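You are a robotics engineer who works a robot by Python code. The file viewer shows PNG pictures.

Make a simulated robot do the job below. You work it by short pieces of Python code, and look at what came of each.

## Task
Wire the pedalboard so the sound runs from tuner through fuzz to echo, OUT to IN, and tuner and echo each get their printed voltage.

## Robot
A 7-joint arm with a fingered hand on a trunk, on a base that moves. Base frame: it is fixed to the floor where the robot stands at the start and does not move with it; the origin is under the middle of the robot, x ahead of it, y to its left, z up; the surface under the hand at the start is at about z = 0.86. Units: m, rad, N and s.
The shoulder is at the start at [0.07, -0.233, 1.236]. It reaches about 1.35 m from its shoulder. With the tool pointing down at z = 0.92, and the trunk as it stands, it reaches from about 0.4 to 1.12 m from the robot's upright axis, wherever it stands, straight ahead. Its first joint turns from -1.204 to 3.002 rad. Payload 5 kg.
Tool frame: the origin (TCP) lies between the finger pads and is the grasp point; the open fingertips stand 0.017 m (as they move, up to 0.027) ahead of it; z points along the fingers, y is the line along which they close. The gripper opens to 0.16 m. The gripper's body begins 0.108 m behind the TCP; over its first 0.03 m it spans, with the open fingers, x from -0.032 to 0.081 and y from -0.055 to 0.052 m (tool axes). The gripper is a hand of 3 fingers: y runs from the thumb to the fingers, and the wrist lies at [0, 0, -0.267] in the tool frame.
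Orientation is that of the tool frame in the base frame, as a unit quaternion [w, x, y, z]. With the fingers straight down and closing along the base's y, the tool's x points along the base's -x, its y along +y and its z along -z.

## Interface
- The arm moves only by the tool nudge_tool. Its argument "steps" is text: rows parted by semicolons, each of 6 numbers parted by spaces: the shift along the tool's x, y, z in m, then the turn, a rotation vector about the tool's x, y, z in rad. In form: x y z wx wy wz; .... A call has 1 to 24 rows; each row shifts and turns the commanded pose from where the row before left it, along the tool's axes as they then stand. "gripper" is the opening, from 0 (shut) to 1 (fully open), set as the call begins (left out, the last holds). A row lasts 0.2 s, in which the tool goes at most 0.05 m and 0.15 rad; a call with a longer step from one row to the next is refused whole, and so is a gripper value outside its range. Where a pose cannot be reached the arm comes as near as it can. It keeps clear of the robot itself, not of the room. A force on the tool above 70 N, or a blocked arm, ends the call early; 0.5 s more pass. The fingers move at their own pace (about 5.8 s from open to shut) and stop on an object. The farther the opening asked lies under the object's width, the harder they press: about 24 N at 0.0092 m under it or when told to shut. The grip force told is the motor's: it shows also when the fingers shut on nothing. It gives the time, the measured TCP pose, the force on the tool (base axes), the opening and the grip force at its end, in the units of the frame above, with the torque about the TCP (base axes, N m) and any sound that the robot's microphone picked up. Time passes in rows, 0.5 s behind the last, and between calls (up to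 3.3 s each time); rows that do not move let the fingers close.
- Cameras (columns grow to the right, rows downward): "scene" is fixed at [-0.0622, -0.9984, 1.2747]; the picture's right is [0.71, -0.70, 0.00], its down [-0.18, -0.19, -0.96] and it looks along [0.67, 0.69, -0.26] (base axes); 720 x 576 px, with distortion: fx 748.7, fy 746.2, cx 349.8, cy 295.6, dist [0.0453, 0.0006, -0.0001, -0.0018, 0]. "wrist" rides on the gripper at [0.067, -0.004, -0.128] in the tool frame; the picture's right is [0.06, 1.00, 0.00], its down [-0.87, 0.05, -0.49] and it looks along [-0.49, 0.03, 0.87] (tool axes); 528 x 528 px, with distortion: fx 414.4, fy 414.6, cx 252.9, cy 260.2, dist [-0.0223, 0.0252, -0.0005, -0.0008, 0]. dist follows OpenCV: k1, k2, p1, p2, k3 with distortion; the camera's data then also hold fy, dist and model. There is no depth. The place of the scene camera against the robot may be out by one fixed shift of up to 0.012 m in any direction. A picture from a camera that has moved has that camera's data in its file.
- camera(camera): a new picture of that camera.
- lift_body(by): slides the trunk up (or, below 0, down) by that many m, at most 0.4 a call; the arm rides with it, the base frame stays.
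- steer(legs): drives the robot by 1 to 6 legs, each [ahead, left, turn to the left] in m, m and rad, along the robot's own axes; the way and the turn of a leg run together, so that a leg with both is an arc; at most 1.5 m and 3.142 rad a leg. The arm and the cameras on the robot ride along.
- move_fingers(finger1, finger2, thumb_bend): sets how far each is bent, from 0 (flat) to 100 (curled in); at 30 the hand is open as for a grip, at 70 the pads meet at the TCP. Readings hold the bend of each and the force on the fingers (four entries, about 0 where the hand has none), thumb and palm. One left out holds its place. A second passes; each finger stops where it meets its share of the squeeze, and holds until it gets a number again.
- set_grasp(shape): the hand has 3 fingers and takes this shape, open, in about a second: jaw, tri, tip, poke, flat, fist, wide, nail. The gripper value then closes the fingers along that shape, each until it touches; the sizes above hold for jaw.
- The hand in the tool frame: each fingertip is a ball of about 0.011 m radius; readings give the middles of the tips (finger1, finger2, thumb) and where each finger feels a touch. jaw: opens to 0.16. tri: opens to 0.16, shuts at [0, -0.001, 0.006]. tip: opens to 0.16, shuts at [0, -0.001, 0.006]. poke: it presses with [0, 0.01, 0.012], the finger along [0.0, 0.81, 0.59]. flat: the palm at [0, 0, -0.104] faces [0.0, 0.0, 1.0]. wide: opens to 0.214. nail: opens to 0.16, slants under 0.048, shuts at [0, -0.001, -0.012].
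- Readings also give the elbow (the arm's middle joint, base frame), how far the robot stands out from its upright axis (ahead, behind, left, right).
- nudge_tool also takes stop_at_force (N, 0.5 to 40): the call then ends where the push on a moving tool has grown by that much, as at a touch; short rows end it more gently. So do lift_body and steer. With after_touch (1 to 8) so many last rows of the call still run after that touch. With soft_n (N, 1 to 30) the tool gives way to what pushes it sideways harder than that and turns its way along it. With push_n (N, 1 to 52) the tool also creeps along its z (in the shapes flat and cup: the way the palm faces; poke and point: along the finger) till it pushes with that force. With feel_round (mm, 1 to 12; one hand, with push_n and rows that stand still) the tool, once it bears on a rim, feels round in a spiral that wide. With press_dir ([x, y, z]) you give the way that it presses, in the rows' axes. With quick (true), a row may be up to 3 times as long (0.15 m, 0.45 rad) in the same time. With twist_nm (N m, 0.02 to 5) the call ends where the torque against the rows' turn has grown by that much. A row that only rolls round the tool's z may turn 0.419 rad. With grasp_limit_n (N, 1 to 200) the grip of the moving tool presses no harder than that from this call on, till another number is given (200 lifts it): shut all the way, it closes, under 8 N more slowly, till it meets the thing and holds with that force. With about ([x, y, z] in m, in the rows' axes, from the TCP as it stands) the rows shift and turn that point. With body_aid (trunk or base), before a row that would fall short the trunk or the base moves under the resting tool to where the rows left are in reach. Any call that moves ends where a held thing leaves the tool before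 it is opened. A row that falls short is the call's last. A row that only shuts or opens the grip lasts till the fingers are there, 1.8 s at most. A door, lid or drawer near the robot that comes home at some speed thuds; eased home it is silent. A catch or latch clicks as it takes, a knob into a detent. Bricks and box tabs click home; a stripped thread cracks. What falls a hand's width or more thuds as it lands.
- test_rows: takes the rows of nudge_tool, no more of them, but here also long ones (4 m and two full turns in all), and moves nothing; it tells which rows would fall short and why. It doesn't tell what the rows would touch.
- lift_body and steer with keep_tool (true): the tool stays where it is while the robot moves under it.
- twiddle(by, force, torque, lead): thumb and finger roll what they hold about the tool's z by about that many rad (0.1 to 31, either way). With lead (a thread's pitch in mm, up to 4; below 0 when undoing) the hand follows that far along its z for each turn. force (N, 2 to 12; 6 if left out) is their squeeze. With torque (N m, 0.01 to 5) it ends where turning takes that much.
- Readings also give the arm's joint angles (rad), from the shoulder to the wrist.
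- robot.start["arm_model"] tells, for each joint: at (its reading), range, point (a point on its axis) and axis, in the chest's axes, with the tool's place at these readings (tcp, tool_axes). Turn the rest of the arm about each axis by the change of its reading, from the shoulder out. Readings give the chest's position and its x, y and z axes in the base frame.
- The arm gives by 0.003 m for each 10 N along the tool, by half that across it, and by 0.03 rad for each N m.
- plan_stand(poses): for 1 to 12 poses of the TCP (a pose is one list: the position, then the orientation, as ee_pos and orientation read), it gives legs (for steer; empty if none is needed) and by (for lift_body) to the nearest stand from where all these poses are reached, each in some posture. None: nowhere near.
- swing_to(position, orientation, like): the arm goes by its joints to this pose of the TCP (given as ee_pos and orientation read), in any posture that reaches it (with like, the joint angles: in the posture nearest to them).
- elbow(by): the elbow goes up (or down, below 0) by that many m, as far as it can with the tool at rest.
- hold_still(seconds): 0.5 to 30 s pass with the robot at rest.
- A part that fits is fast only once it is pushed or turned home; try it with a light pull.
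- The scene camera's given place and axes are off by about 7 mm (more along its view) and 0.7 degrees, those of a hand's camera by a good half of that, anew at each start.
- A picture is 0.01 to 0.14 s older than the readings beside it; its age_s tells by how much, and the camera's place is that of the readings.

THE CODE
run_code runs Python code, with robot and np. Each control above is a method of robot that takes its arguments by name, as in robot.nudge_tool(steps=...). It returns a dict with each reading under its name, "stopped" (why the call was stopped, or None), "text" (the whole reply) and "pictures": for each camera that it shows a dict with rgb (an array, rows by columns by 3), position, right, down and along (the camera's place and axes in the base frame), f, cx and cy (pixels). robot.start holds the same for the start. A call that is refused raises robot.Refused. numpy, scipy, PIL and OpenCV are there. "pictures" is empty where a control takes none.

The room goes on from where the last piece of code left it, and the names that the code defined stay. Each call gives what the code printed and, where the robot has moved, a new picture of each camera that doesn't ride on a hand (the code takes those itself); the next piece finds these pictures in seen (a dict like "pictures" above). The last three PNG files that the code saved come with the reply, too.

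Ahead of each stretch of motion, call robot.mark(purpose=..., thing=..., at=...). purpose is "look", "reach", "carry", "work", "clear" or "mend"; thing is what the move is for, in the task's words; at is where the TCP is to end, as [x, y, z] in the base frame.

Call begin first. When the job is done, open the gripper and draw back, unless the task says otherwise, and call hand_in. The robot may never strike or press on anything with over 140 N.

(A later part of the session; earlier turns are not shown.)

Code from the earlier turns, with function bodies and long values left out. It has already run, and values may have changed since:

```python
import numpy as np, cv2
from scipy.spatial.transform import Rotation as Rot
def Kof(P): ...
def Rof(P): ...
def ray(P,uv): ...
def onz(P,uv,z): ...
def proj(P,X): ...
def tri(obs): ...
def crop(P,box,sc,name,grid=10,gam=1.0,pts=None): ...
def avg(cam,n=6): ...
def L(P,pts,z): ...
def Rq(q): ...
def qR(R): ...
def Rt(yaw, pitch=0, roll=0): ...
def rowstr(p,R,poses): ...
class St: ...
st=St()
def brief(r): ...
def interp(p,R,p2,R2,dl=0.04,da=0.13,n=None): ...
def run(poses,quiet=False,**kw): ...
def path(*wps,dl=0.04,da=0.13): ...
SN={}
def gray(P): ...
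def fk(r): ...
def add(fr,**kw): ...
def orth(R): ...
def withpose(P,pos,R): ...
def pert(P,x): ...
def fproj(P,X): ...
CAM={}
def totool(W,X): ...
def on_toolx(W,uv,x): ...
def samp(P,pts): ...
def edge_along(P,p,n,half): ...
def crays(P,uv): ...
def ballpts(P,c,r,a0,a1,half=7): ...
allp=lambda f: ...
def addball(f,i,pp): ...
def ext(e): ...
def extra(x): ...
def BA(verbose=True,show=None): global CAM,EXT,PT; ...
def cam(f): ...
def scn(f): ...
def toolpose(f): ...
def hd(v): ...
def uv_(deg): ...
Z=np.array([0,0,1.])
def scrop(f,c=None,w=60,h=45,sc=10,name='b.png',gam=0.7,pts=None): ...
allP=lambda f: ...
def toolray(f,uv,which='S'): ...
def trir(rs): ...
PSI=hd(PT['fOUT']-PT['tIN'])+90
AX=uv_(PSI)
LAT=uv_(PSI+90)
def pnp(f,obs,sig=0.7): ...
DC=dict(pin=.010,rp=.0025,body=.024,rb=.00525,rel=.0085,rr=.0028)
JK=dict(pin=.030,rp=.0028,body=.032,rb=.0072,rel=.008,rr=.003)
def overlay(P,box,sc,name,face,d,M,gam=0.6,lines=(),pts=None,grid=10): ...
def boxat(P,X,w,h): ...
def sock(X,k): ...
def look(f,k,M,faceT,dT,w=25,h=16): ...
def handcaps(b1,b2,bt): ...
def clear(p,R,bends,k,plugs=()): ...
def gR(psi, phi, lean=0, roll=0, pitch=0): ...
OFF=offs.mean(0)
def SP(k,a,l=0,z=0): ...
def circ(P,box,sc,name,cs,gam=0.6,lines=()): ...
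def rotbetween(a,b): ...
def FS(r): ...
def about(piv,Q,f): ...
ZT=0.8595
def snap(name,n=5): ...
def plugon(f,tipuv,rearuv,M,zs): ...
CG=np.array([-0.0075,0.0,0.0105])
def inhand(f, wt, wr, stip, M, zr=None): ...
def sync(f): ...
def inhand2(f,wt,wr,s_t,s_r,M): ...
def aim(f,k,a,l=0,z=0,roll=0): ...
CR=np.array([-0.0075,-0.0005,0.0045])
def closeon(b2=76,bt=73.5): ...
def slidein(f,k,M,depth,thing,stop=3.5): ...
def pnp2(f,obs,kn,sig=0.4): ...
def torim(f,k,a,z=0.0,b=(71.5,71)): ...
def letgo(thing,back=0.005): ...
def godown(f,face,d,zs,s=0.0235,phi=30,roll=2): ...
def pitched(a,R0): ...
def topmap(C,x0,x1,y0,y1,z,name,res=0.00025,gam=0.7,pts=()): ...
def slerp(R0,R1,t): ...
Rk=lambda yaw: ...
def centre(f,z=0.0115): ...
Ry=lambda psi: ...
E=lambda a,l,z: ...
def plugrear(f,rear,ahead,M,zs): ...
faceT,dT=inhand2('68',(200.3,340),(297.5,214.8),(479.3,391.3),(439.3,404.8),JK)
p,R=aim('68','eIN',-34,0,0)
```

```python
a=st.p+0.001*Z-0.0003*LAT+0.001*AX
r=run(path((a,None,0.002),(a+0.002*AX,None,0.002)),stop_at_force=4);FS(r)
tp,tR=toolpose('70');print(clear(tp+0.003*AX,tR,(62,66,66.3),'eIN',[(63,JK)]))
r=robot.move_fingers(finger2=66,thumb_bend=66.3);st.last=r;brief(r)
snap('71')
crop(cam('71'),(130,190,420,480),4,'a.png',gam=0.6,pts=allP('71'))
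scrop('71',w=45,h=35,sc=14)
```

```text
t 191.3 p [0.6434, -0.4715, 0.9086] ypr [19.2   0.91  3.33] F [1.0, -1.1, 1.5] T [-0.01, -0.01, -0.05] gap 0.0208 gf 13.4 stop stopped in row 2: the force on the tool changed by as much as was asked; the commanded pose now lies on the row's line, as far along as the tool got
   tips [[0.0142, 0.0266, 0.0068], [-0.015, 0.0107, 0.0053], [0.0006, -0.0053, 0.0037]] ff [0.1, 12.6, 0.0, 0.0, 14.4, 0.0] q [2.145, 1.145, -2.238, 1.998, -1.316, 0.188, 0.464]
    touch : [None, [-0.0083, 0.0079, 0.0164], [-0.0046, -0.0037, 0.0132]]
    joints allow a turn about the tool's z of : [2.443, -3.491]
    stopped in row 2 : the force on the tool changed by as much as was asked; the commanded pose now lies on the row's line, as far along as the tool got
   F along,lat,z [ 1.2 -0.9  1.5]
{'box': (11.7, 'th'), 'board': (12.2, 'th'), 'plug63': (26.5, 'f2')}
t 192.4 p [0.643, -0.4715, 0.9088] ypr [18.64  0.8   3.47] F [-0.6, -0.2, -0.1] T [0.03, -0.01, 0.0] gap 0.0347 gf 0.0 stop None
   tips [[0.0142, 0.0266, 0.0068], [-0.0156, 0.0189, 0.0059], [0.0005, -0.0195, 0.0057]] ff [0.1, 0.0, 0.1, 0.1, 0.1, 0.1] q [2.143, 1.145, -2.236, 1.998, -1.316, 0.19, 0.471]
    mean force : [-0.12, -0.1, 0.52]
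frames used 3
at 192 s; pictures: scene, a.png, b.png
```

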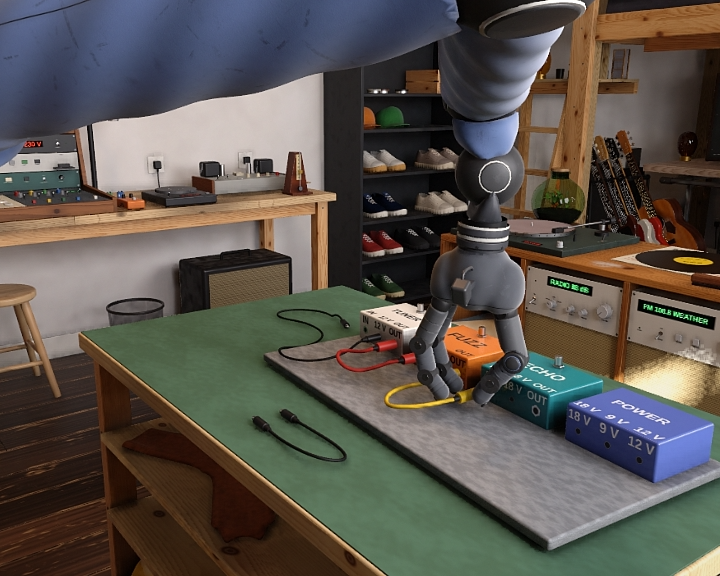

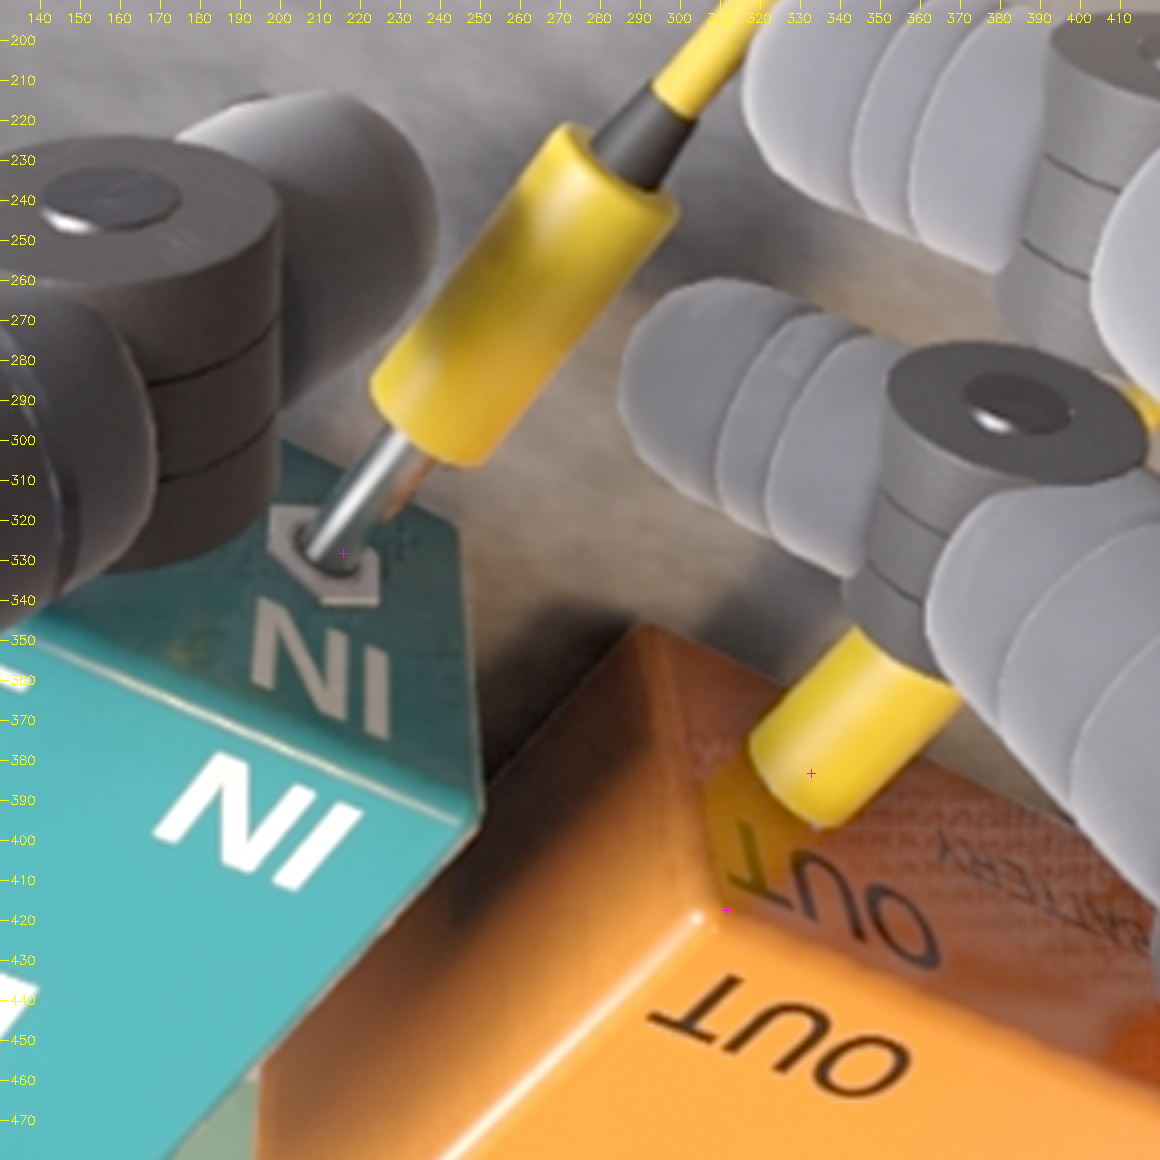

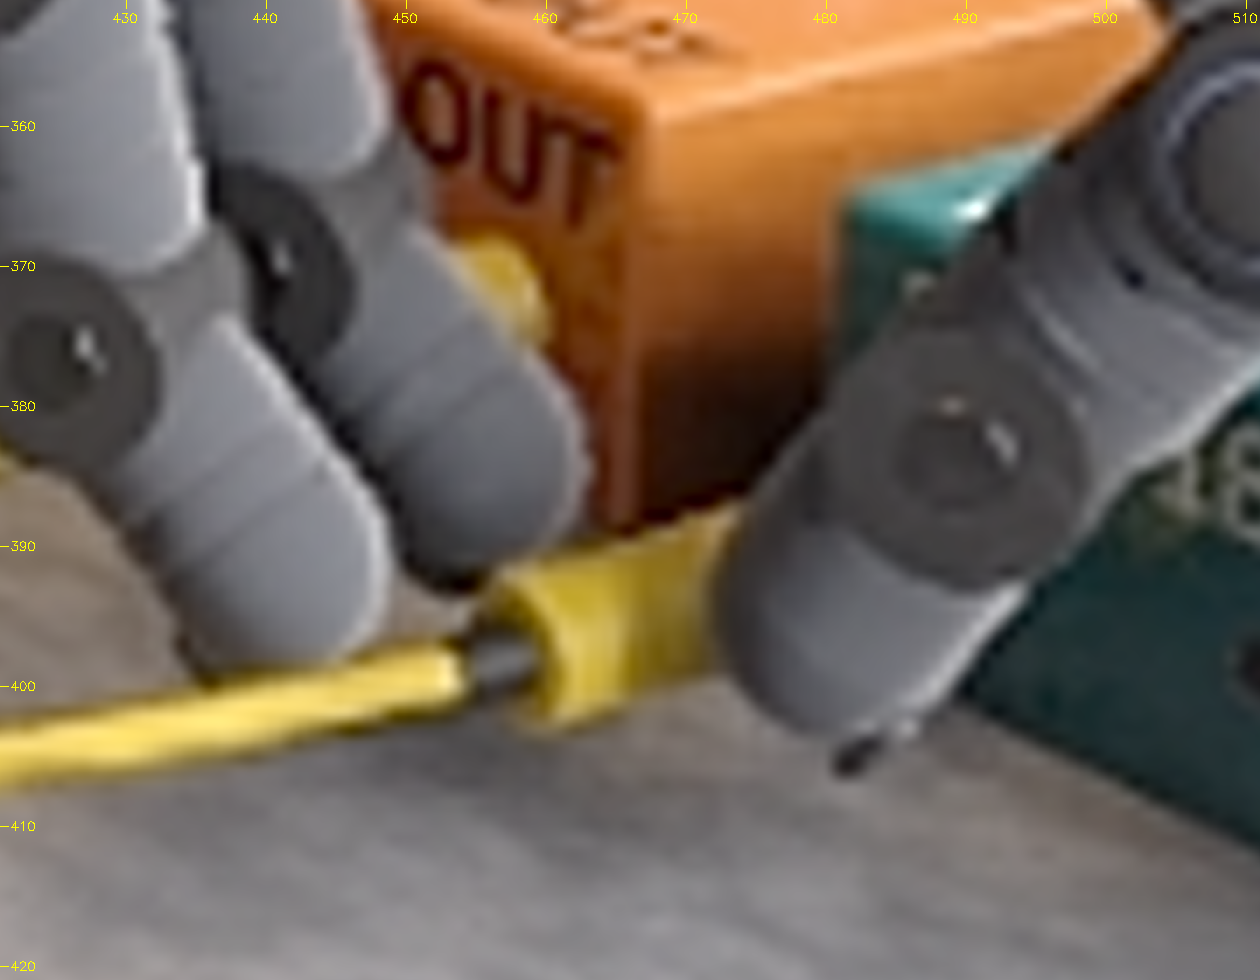

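```python
pnp2('71',dict(eIN=(211,328.7)),[((158,239.5),.0128,(489.5,383.3))])
X,e=tri([(cam('71'),(298.5,215.5)),(CAM['S'],(453.8,399.3))]);s=sock(X,'eIN');print(s,e)
def torim(f,k,a,z=0.0,b=(71.5,71),l=0,phi=33,roll=3.3):
    tp,tR=toolpose(f);R=gR(PSI,phi,0,roll);p=st.p+SP(k,a,l,z)-(tp+R@CR);R=R@tR.T@st.R;print((p-st.p)@np.array([AX,LAT,Z]).T*1000)
    r=run(path((st.p+0.6*(p-st.p)+0.003*Z,R,0.007),(p,R,0.005)),quiet=True);FS(r)
    r=robot.move_fingers(finger2=b[0],thumb_bend=b[1]); st.last=r; brief(r);FS(r)
R=gR(PSI,33,0,3.3);print(clear(SP('eIN',-36,0,0.8)-R@CR,R,(62,69,71),'eIN',[(63,JK)]))
torim('71','eIN',s[0]+1,0.5,l=-0.7)
snap('72')
crop(cam('72'),(130,190,420,480),4,'a.png',gam=0.6,pts=allP('72'))
scrop('72',w=45,h=35,sc=14)
print(sock(np.array(st.last['ee_pos']),'eIN'),sock(st.p,'eIN'))
```

```text
pnp [ 0.0017 -0.0001 -0.0021  0.0019  0.0021 -0.0011] [ 0.5 -0.5 -1.2  1.6]
[-59.72  -0.25  -1.23] [0.8, 0.8]
{'box': (11.0, 'th'), 'board': (5.0, 'th'), 'plug63': (23.3, 'f2')}
[-19.0401   1.1709  -8.9912]
   F along,lat,z [1.2 0.  0.9]
t 195.0 p [0.6235, -0.4648, 0.8998] ypr [21.52  1.7   2.83] F [-1.2, 0.0, 1.7] T [0.0, -0.01, 0.06] gap 0.0243 gf 3.7 stop None
   tips [[0.0148, 0.0266, 0.0062], [-0.015, 0.009, 0.0059], [0.0006, -0.0093, 0.0048]] ff [0.0, 4.3, 0.0, 0.1, 2.4, 0.1] q [2.142, 1.176, -2.234, 2.056, -1.312, 0.152, 0.45]
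    mean force : [0.19, 0.32, 0.87]
    touch : [None, [-0.0173, 0.0004, 0.007], [-0.007, -0.0037, 0.008]]
   F along,lat,z [0.1 0.4 0.9]
frames used 4
[-65.78  -5.46   5.8 ] [-63.98  -6.86   5.61]
at 195 s; pictures: scene, a.png, b.png
```

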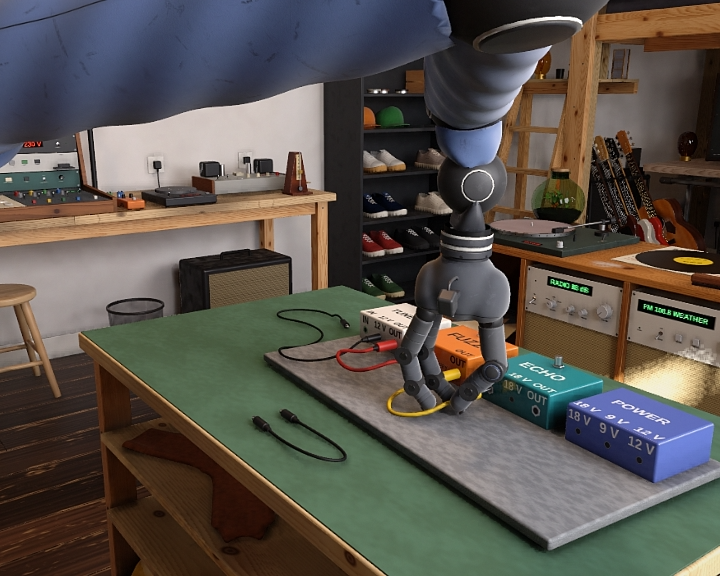

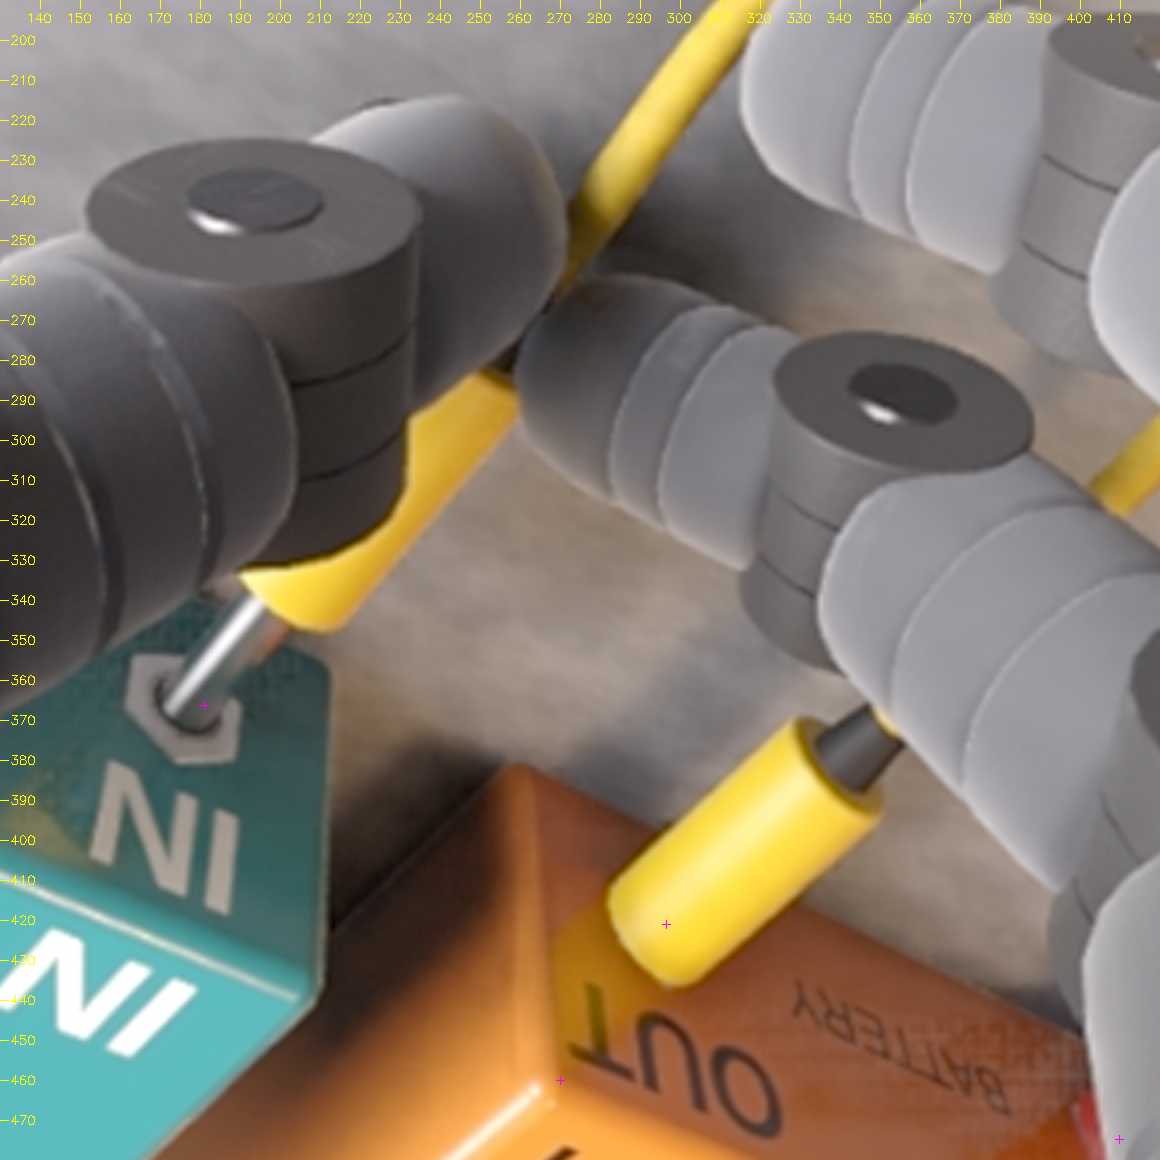

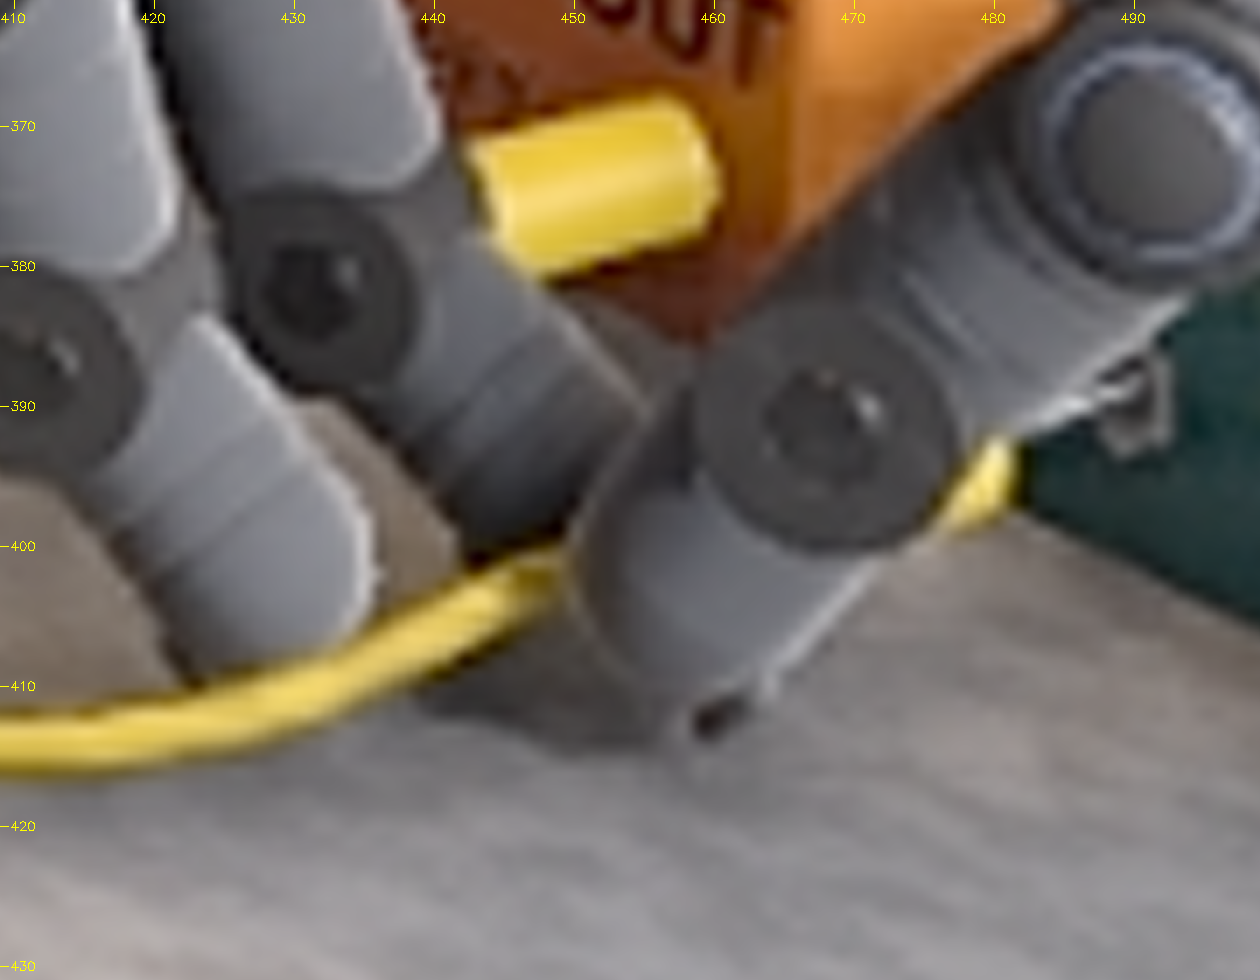

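```python
def pushhome(thing,first,rest,l0=0,z0=0,dl=0.0018,stop=22,kl=0.00035):
    robot.mark(purpose='work',thing=thing,at=(st.p+(first+sum(rest))*AX).tolist())
    off=l0*LAT+z0*Z
    for i,d in enumerate([first]+list(rest)):
        a=st.p+off+min(d/2,0.003)*AX
        r=run(path((a,None,0.002),(st.p+off+d*AX,None,dl)),quiet=True,stop_at_force=stop if i==0 else 14);FS(r);print('  ',r['finger forces'],r.get('touch'),r.get('heard'),r['stopped'])
        F=np.array(r['wrist_force'])
        if r.get('heard') or r['stopped'] or -F@AX>19 or r['gripper_force']<2: break
        off=np.clip(F@LAT*kl,-.0015,.0015)*LAT+np.clip((F[2]-1)*kl*0.7,-.001,.001)*Z
    return r
r=pushhome('yellow patch lead',0.015,[0.0135],l0=-0.0008,z0=-0.0002)
print(sock(np.array(r['ee_pos']),'eIN'))
snap('73')
crop(cam('73'),(130,190,420,480),4,'a.png',gam=0.6,pts=allP('73'))
scrop('73',w=60,h=45,sc=11)
```

```text
F along,lat,z [-7.6  1.   2. ]
   [0.0, 5.9, 0.0, 0.0, 5.1, 0.1] [None, [-0.0178, 0.003, 0.007], [-0.0084, -0.008, 0.0043]] None stopped in row 9: the force on the tool changed by as much as was asked; the commanded pose now lies on the row's line, as far along as the tool got
[-59.5   -5.71   6.2 ]
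frames used 3
at 198 s; pictures: scene, a.png, b.png
```

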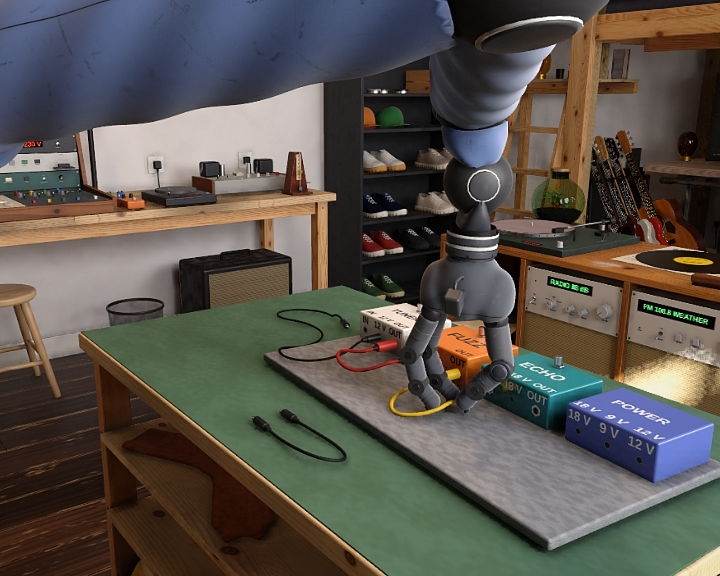

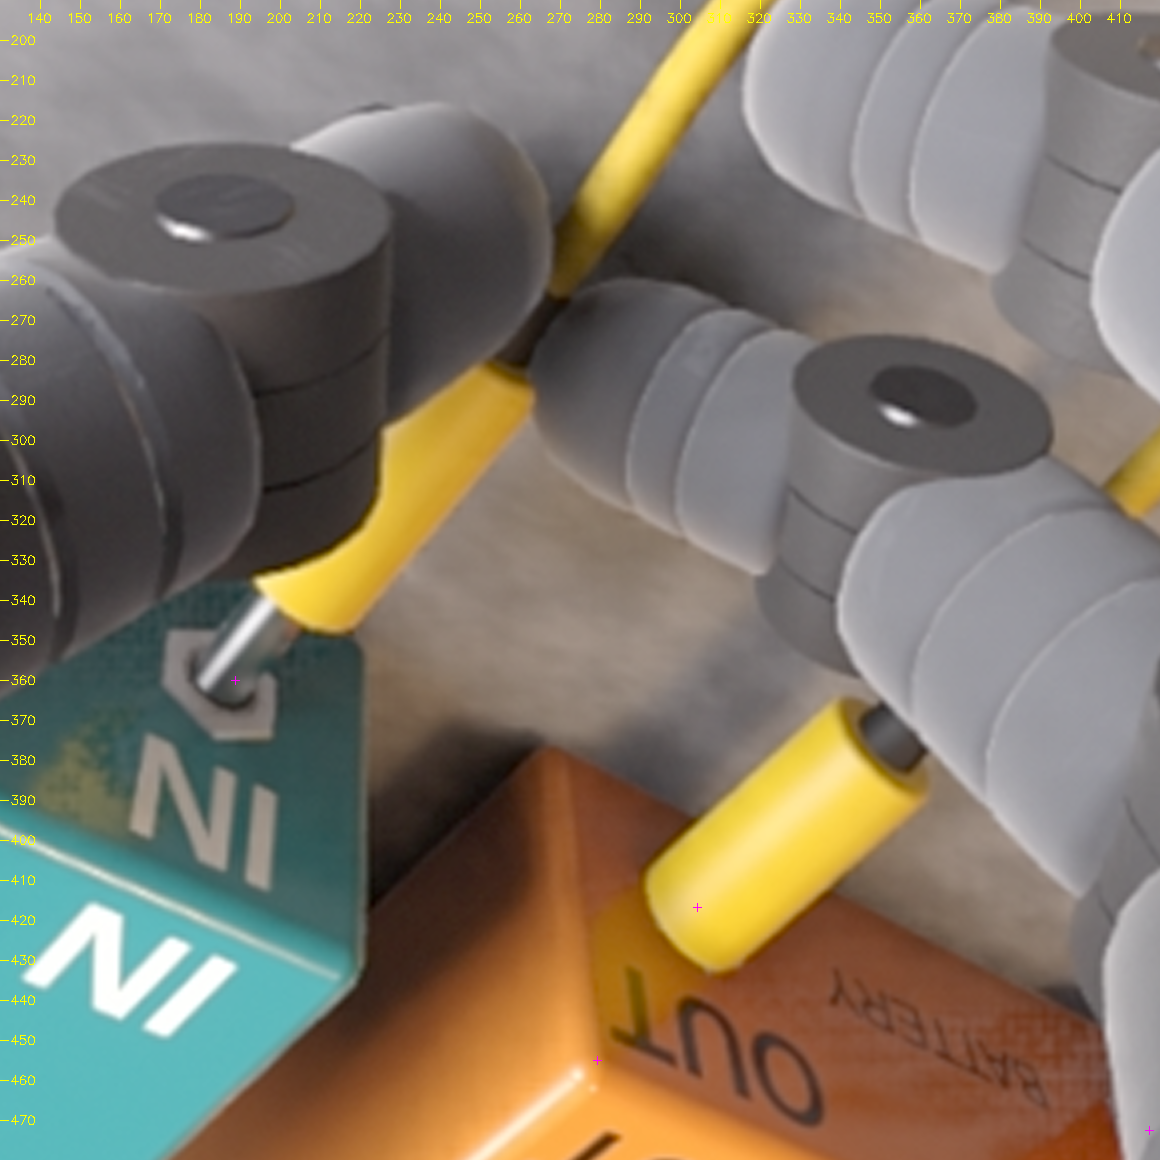

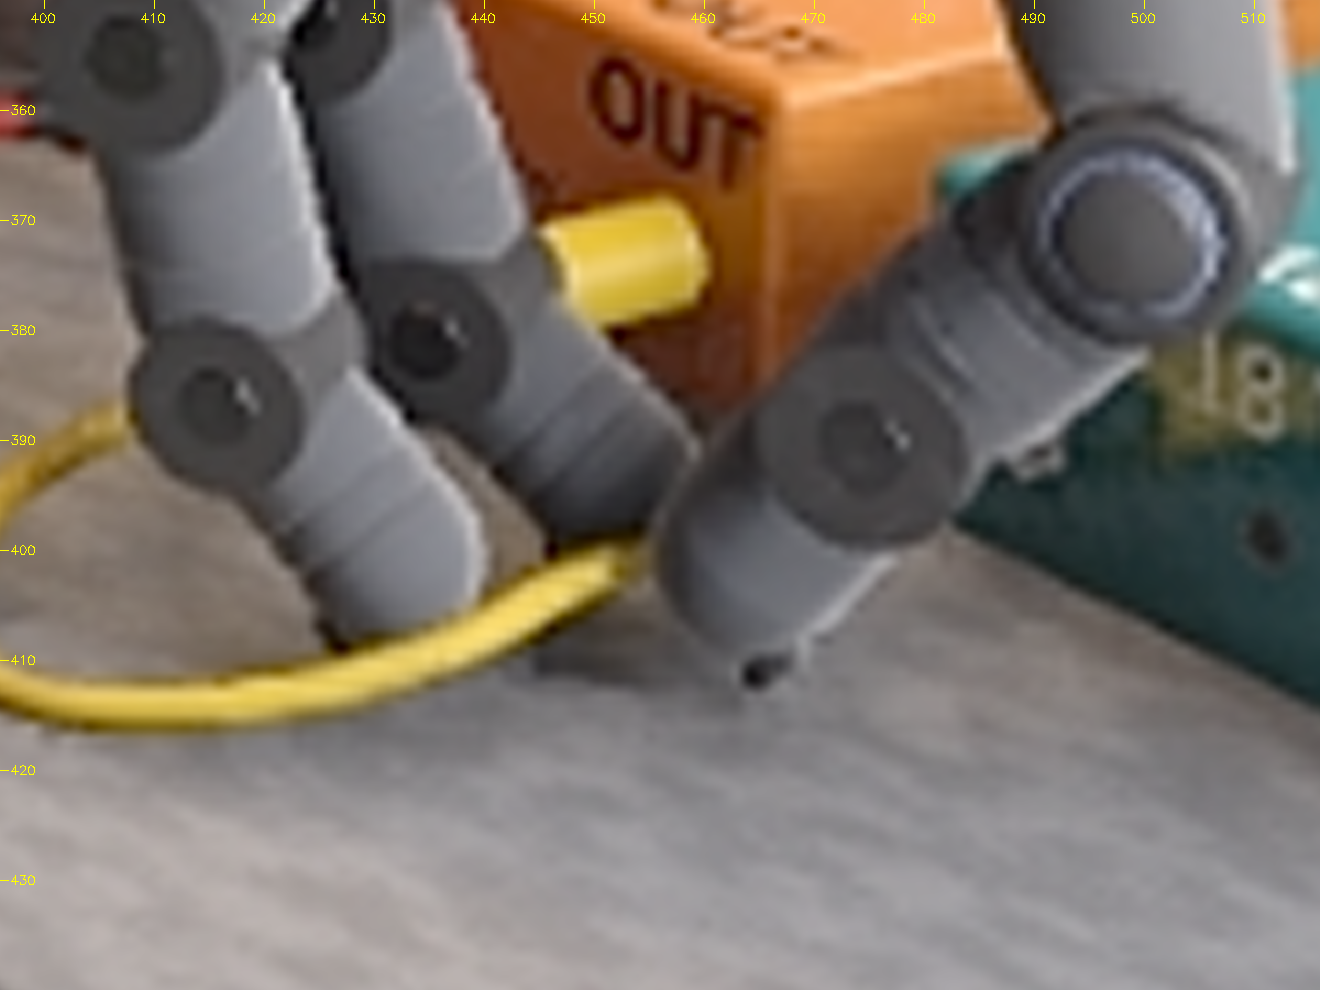

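```python
pnp2('73',dict(eIN=(184.8,361)),[((186,241.5),.0128,(474.3,390.2)),((360.8,289.5),-.004,(435,381))],sig=.25)
pnp2('63',dict(fOUT=(176.3,369.3)),[((183,241.5),.0128,(437.5,375.3)),((353.5,289),-.004,(402,366.5))],sig=.25)
pnp2('72',dict(eIN=(175.7,367.2)),[((194,240),.0128,(467.8,391.3)),((355.8,288.5),-.004,(431,381.7))],sig=.25)
for f,k,w in(('63','fOUT',(262,272)),('72','eIN',(268,264)),('73','eIN',(268,263))):
    tp,tR=toolpose(f);T=SN[f][0]['tips'];o,d=ray(cam(f),w)
    print(f,'CR',sock(tp+tR@CR,k),'mid',sock(tp+tR@(T[1]+T[2])/2,k),[sock(onz(cam(f),w,z),k) for z in(0.892,0.894)])
print(sock(st.p,'eIN'),st.last['torque'])
```

```text
pnp [ 0.001   0.0001 -0.0001  0.0028  0.0029 -0.0006] [ 0.6 -0.5 -0.3  1.8 -2.9  0.2]
pnp [ 0.0013  0.0001 -0.002   0.0027  0.003   0.0004] [ 0.4 -0.5 -1.   1.3 -1.   1.5]
pnp [ 0.0018 -0.0001 -0.001   0.0024  0.0028 -0.0001] [ 0.3 -0.4 -0.4  1.4 -1.1  0.4]
63 CR [-58.62   0.04  -0.54] mid [-58.67  -0.32  -1.01] [array([-56.48,   1.37,  -2.18]), array([-57.37,   0.49,  -0.18])]
72 CR [-59.9   -0.49   1.33] mid [-60.34  -0.32   0.49] [array([-61.  ,   1.29,  -2.  ]), array([-61.84,   0.41,   0.  ])]
73 CR [-53.74  -1.55   0.58] mid [-53.71  -1.06   0.81] [array([-55.52,  -0.38,  -2.  ]), array([-56.33,  -1.25,   0.  ])]
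[-59.5   -5.71   6.2 ] [0.02, 0.07, 0.0]
at 198 s; pictures: none, as the robot has not moved
```

```python
r=pushhome('yellow patch lead',0.007,[0.008,0.007],l0=0.0004,z0=0.0012,stop=16)
print(sock(np.array(r['ee_pos']),'eIN'))
snap('74')
crop(cam('74'),(130,190,420,480),4,'a.png',gam=0.6,pts=allP('74'))
scrop('74',w=60,h=45,sc=11)
```

```text
F along,lat,z [-13.3  -0.6   2.7]
   [0.0, 8.7, 0.0, 0.0, 9.4, 0.1] [None, [-0.0156, 0.0034, 0.0074], [-0.0093, -0.0076, 0.0056]] None None
   F along,lat,z [-19.7   0.    6.5]
   [0.0, 9.4, 0.1, 0.0, 12.0, 0.1] [None, [-0.0161, 0.0041, 0.009], [-0.0087, -0.0072, 0.0077]] None None
[-49.31  -8.11   9.  ]
frames used 2
at 201 s; pictures: scene, a.png, b.png
```

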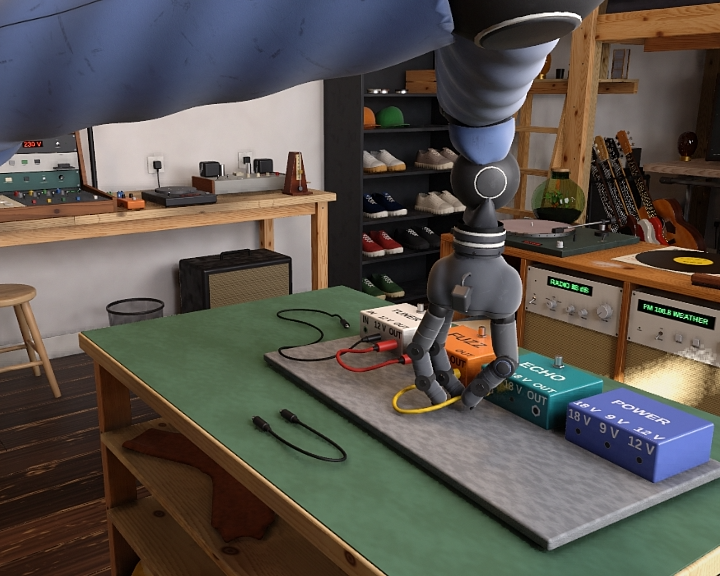

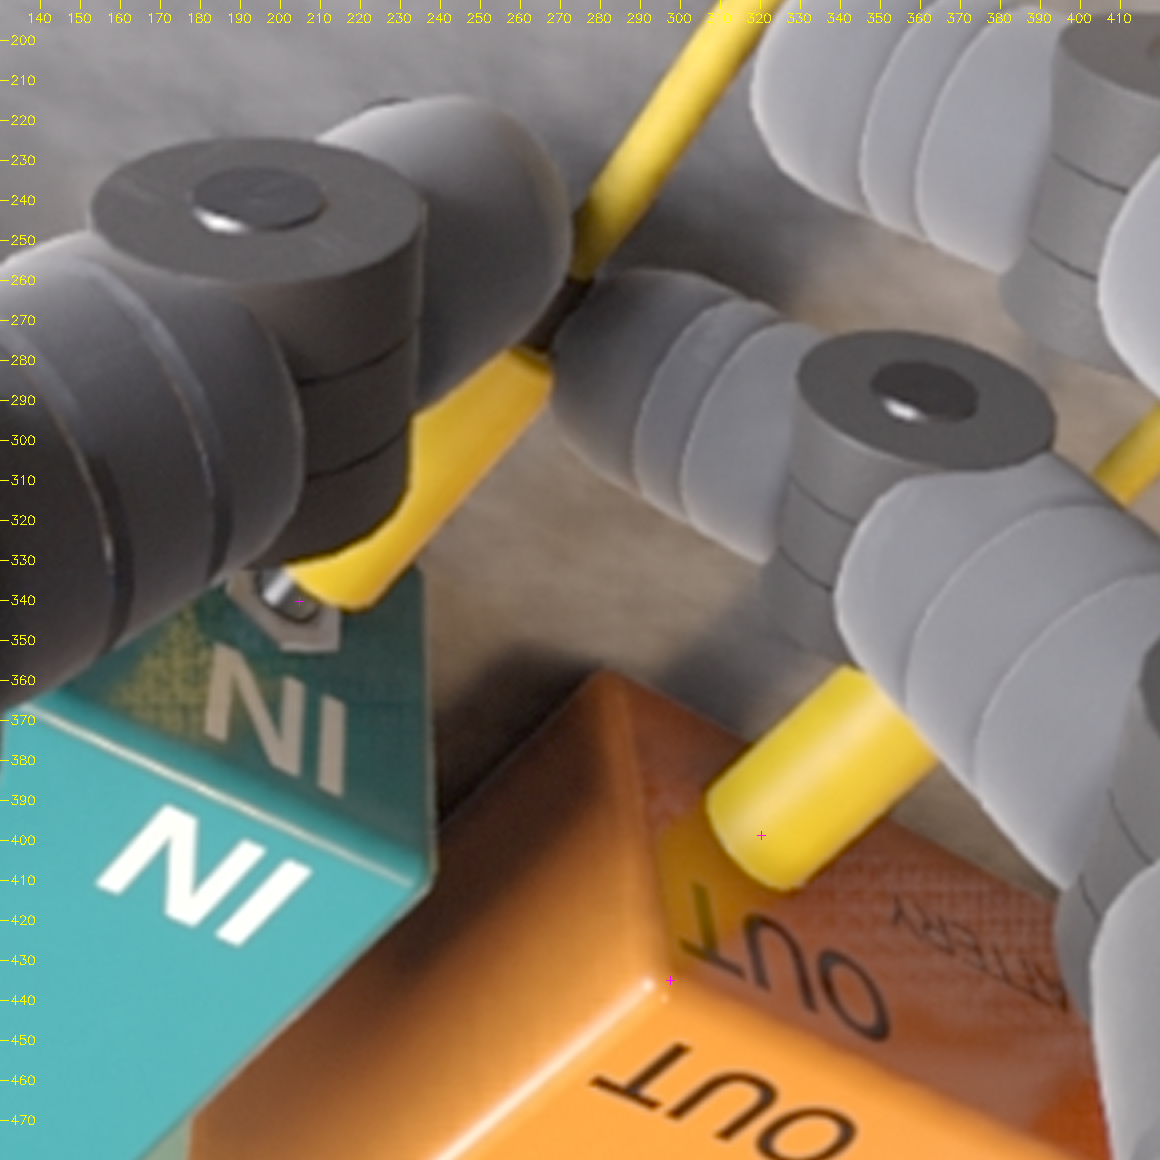

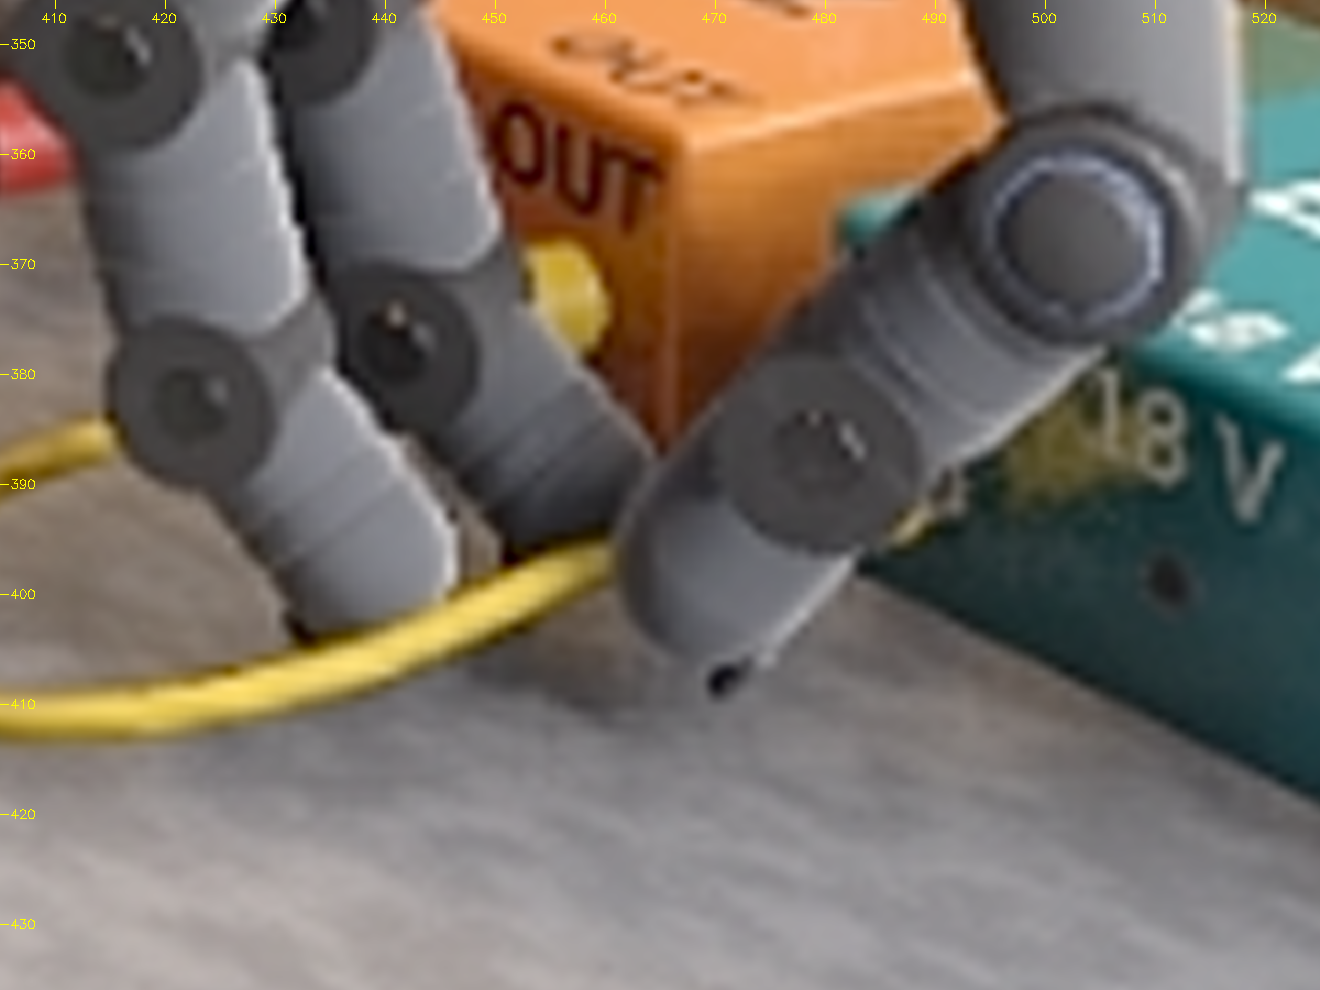

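```python
a=st.p+0.0012*Z
r=run(path((a,None,0.002),(a+0.005*AX,None,0.0017)),stop_at_force=12);FS(r)
print(sock(np.array(r['ee_pos']),'eIN'))
snap('75')
crop(cam('75'),(130,190,420,480),4,'a.png',gam=0.6,pts=allP('75'))
crop(SN['75'][1],(240,395,360,475),10,'b.png',gam=0.7)
```

```text
t 201.7 p [0.6465, -0.4703, 0.9032] ypr [21.64  1.39  3.  ] F [-16.0, 3.3, 4.2] T [0.06, 0.13, 0.07] gap 0.0262 gf 9.5 stop None
   tips [[0.0154, 0.0269, 0.0066], [-0.0144, 0.0116, 0.0071], [-0.0005, -0.0106, 0.0053]] ff [0.1, 8.6, 0.0, 0.0, 10.5, 0.0] q [2.114, 1.147, -2.215, 1.991, -1.312, 0.173, 0.419]
    touch : [None, [-0.0162, 0.0025, 0.0079], [-0.0096, -0.0069, 0.0073]]
    joints allow a turn about the tool's z of : [2.618, -3.316]
    heard : snap
   F along,lat,z [-16.3   0.    4.2]
[-42.14  -6.23   9.2 ]
frames used 3
at 202 s; pictures: scene, a.png, b.png
```

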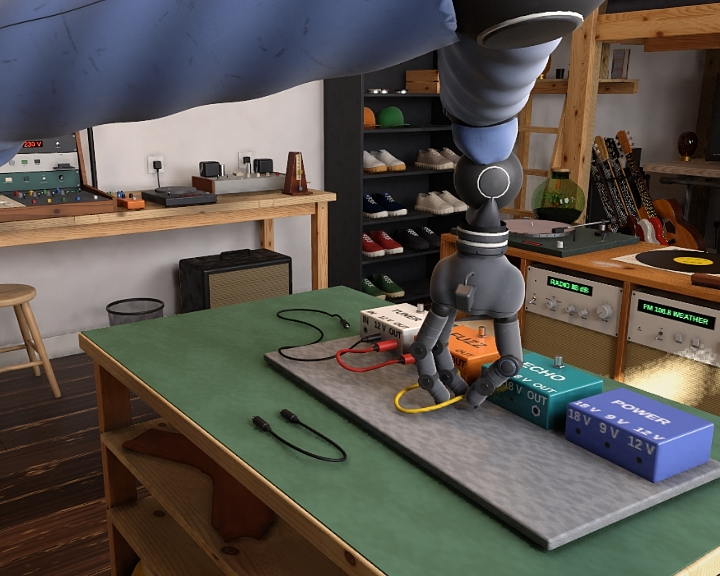

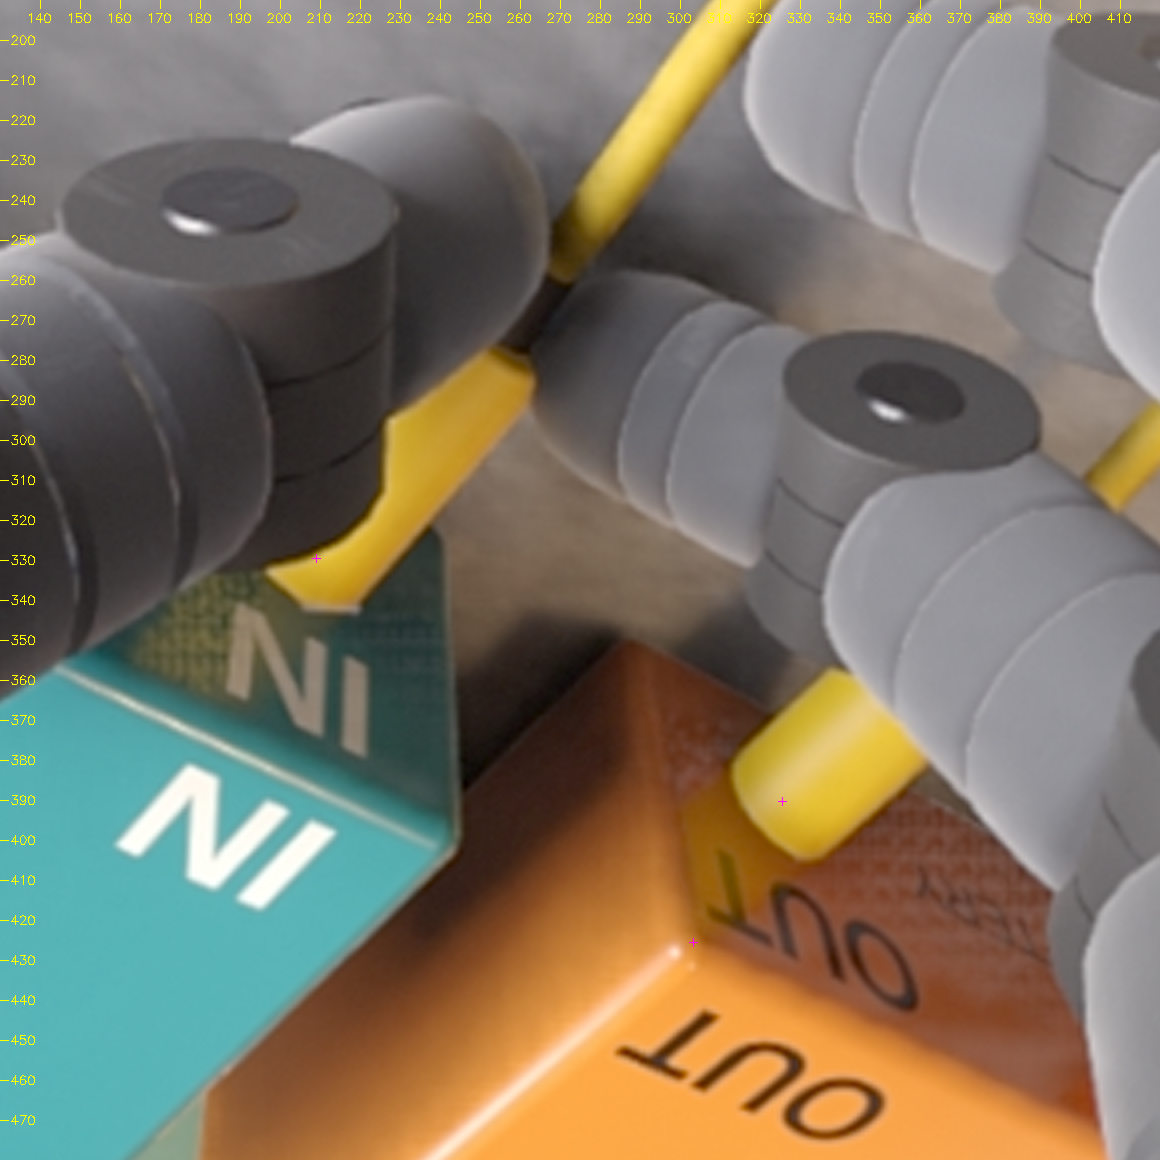

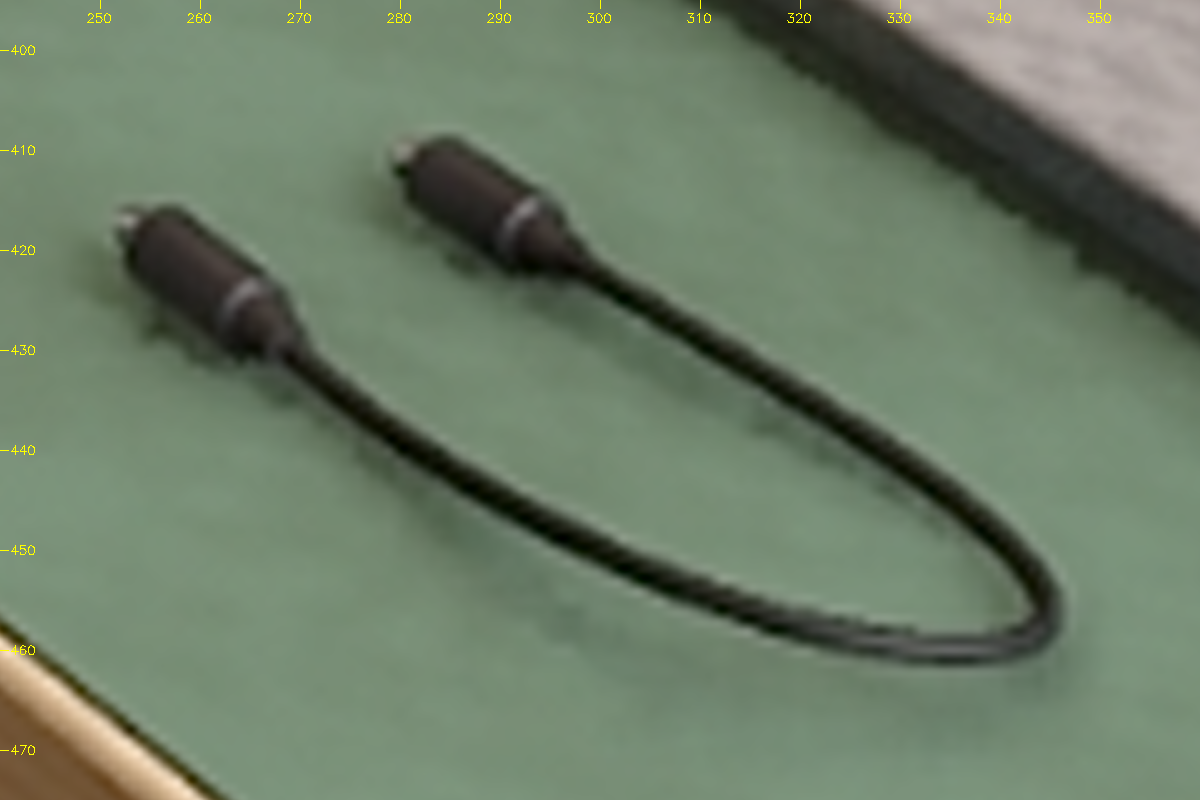

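```python
zA=ZT+0.00525
At,Ar,Bt,Br=[onz(CAM['S'],u,zA) for u in((253.2,417.6),(269.2,429.7),(280.6,411),(298,421.4))]
Ad=(At-Ar)/np.linalg.norm(At-Ar);Aface=0.5*(At-0.0075*Ad+Ar+0.0325*Ad);print(At,Ar,np.linalg.norm(At-Ar),hd(Ad),Bt,Br)
cab=np.array([onz(CAM['S'],u,ZT+0.003) for u in[(269.2,429.7),(280,439.5),(295,448),(310,454.5),(325,458.5),(337,459.7),(343,458.5),(345,456),(342,450.5),(333,443),(320,434.5),(310,428.5),(298,421.4)]]);print('cord',np.linalg.norm(np.diff(cab,axis=0),axis=1).sum())
letgo('yellow patch lead',back=0.007)
R=gR(hd(Ad),28,0,1.5);p=Aface-0.0165*Ad-R@CG;p[2]=ZT+0.0195+0.03;p=p+OFF
robot.mark(purpose='reach',thing='short power lead',at=(p-0.031*Z).tolist())
a=st.p+0.03*Z-0.008*AX;m=0.5*(a+p);m[2]=0.965
ps=path((a,None,0.015),(a+0.02*Z-0.02*AX+0.01*LAT,slerp(st.R,R,0.12)),(m,slerp(st.R,R,0.55)),(p+0.015*Z+0.1*(m-p),slerp(st.R,R,0.93)),(p,R,0.015),da=0.14)
print(len(ps),robot.test_rows(steps=rowstr(st.p,st.R,ps))['text'][:100])
r=run(ps)
snap('76')
crop(SN['76'][0],(0,0,528,528),2,'b.png',grid=50,gam=0.7)
overlay(cam('76'),(170,140,330,300),7,'a.png',Aface,Ad,DC)
```

```text
[ 0.455  -0.2827  0.8648] [ 0.4481 -0.324   0.8647] 0.04184153503856267 80.43408386332787 [ 0.4923 -0.2912  0.8648] [ 0.4883 -0.3304  0.8648]
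cord 0.24068362611198424
   F along,lat,z [-1.1 -1.1  0.2]
t 203.8 p [0.6423, -0.4703, 0.9027] ypr [21.41  1.7   2.83] F [-0.5, 0.9, 0.5] T [0.03, -0.02, -0.01] gap 0.0367 gf 0.0 stop None
   tips [[0.0154, 0.0269, 0.0066], [-0.0136, 0.0186, 0.0066], [-0.0007, -0.022, 0.0057]] ff [0.0, 0.0, 0.1, 0.0, 0.0, 0.0] q [2.117, 1.155, -2.211, 2.007, -1.314, 0.161, 0.429]
    mean force : [-0.1, 0.13, 0.25]
17 would fall short: row 17 (row 17: joint 3, 4 at its end (1 is at the shoulder); short by 0.013 m and
t 207.9 p [0.4618, -0.3195, 0.9195] ypr [105.26   0.91   1.27] F [0.4, 0.1, 0.8] T [0.0, 0.01, -0.01] gap 0.0361 gf 0.2 stop None
   tips [[0.0154, 0.0269, 0.0066], [-0.0136, 0.0186, 0.0066], [-0.0007, -0.022, 0.0057]] ff [0.0, 0.0, 0.1, 0.0, 0.0, 0.1] q [2.435, 0.911, -2.552, 2.519, -1.045, 0.126, -0.454]
    out of reach, approached as far as the arm can : row 17 (row 17: joint 3, 4 at its end (1 is at the shoulder); short by 0.013 m and 0.052 rad)
    joints allow a turn about the tool's z of : [3.316, -2.443]
at 208 s; pictures: scene, b.png, a.png
```

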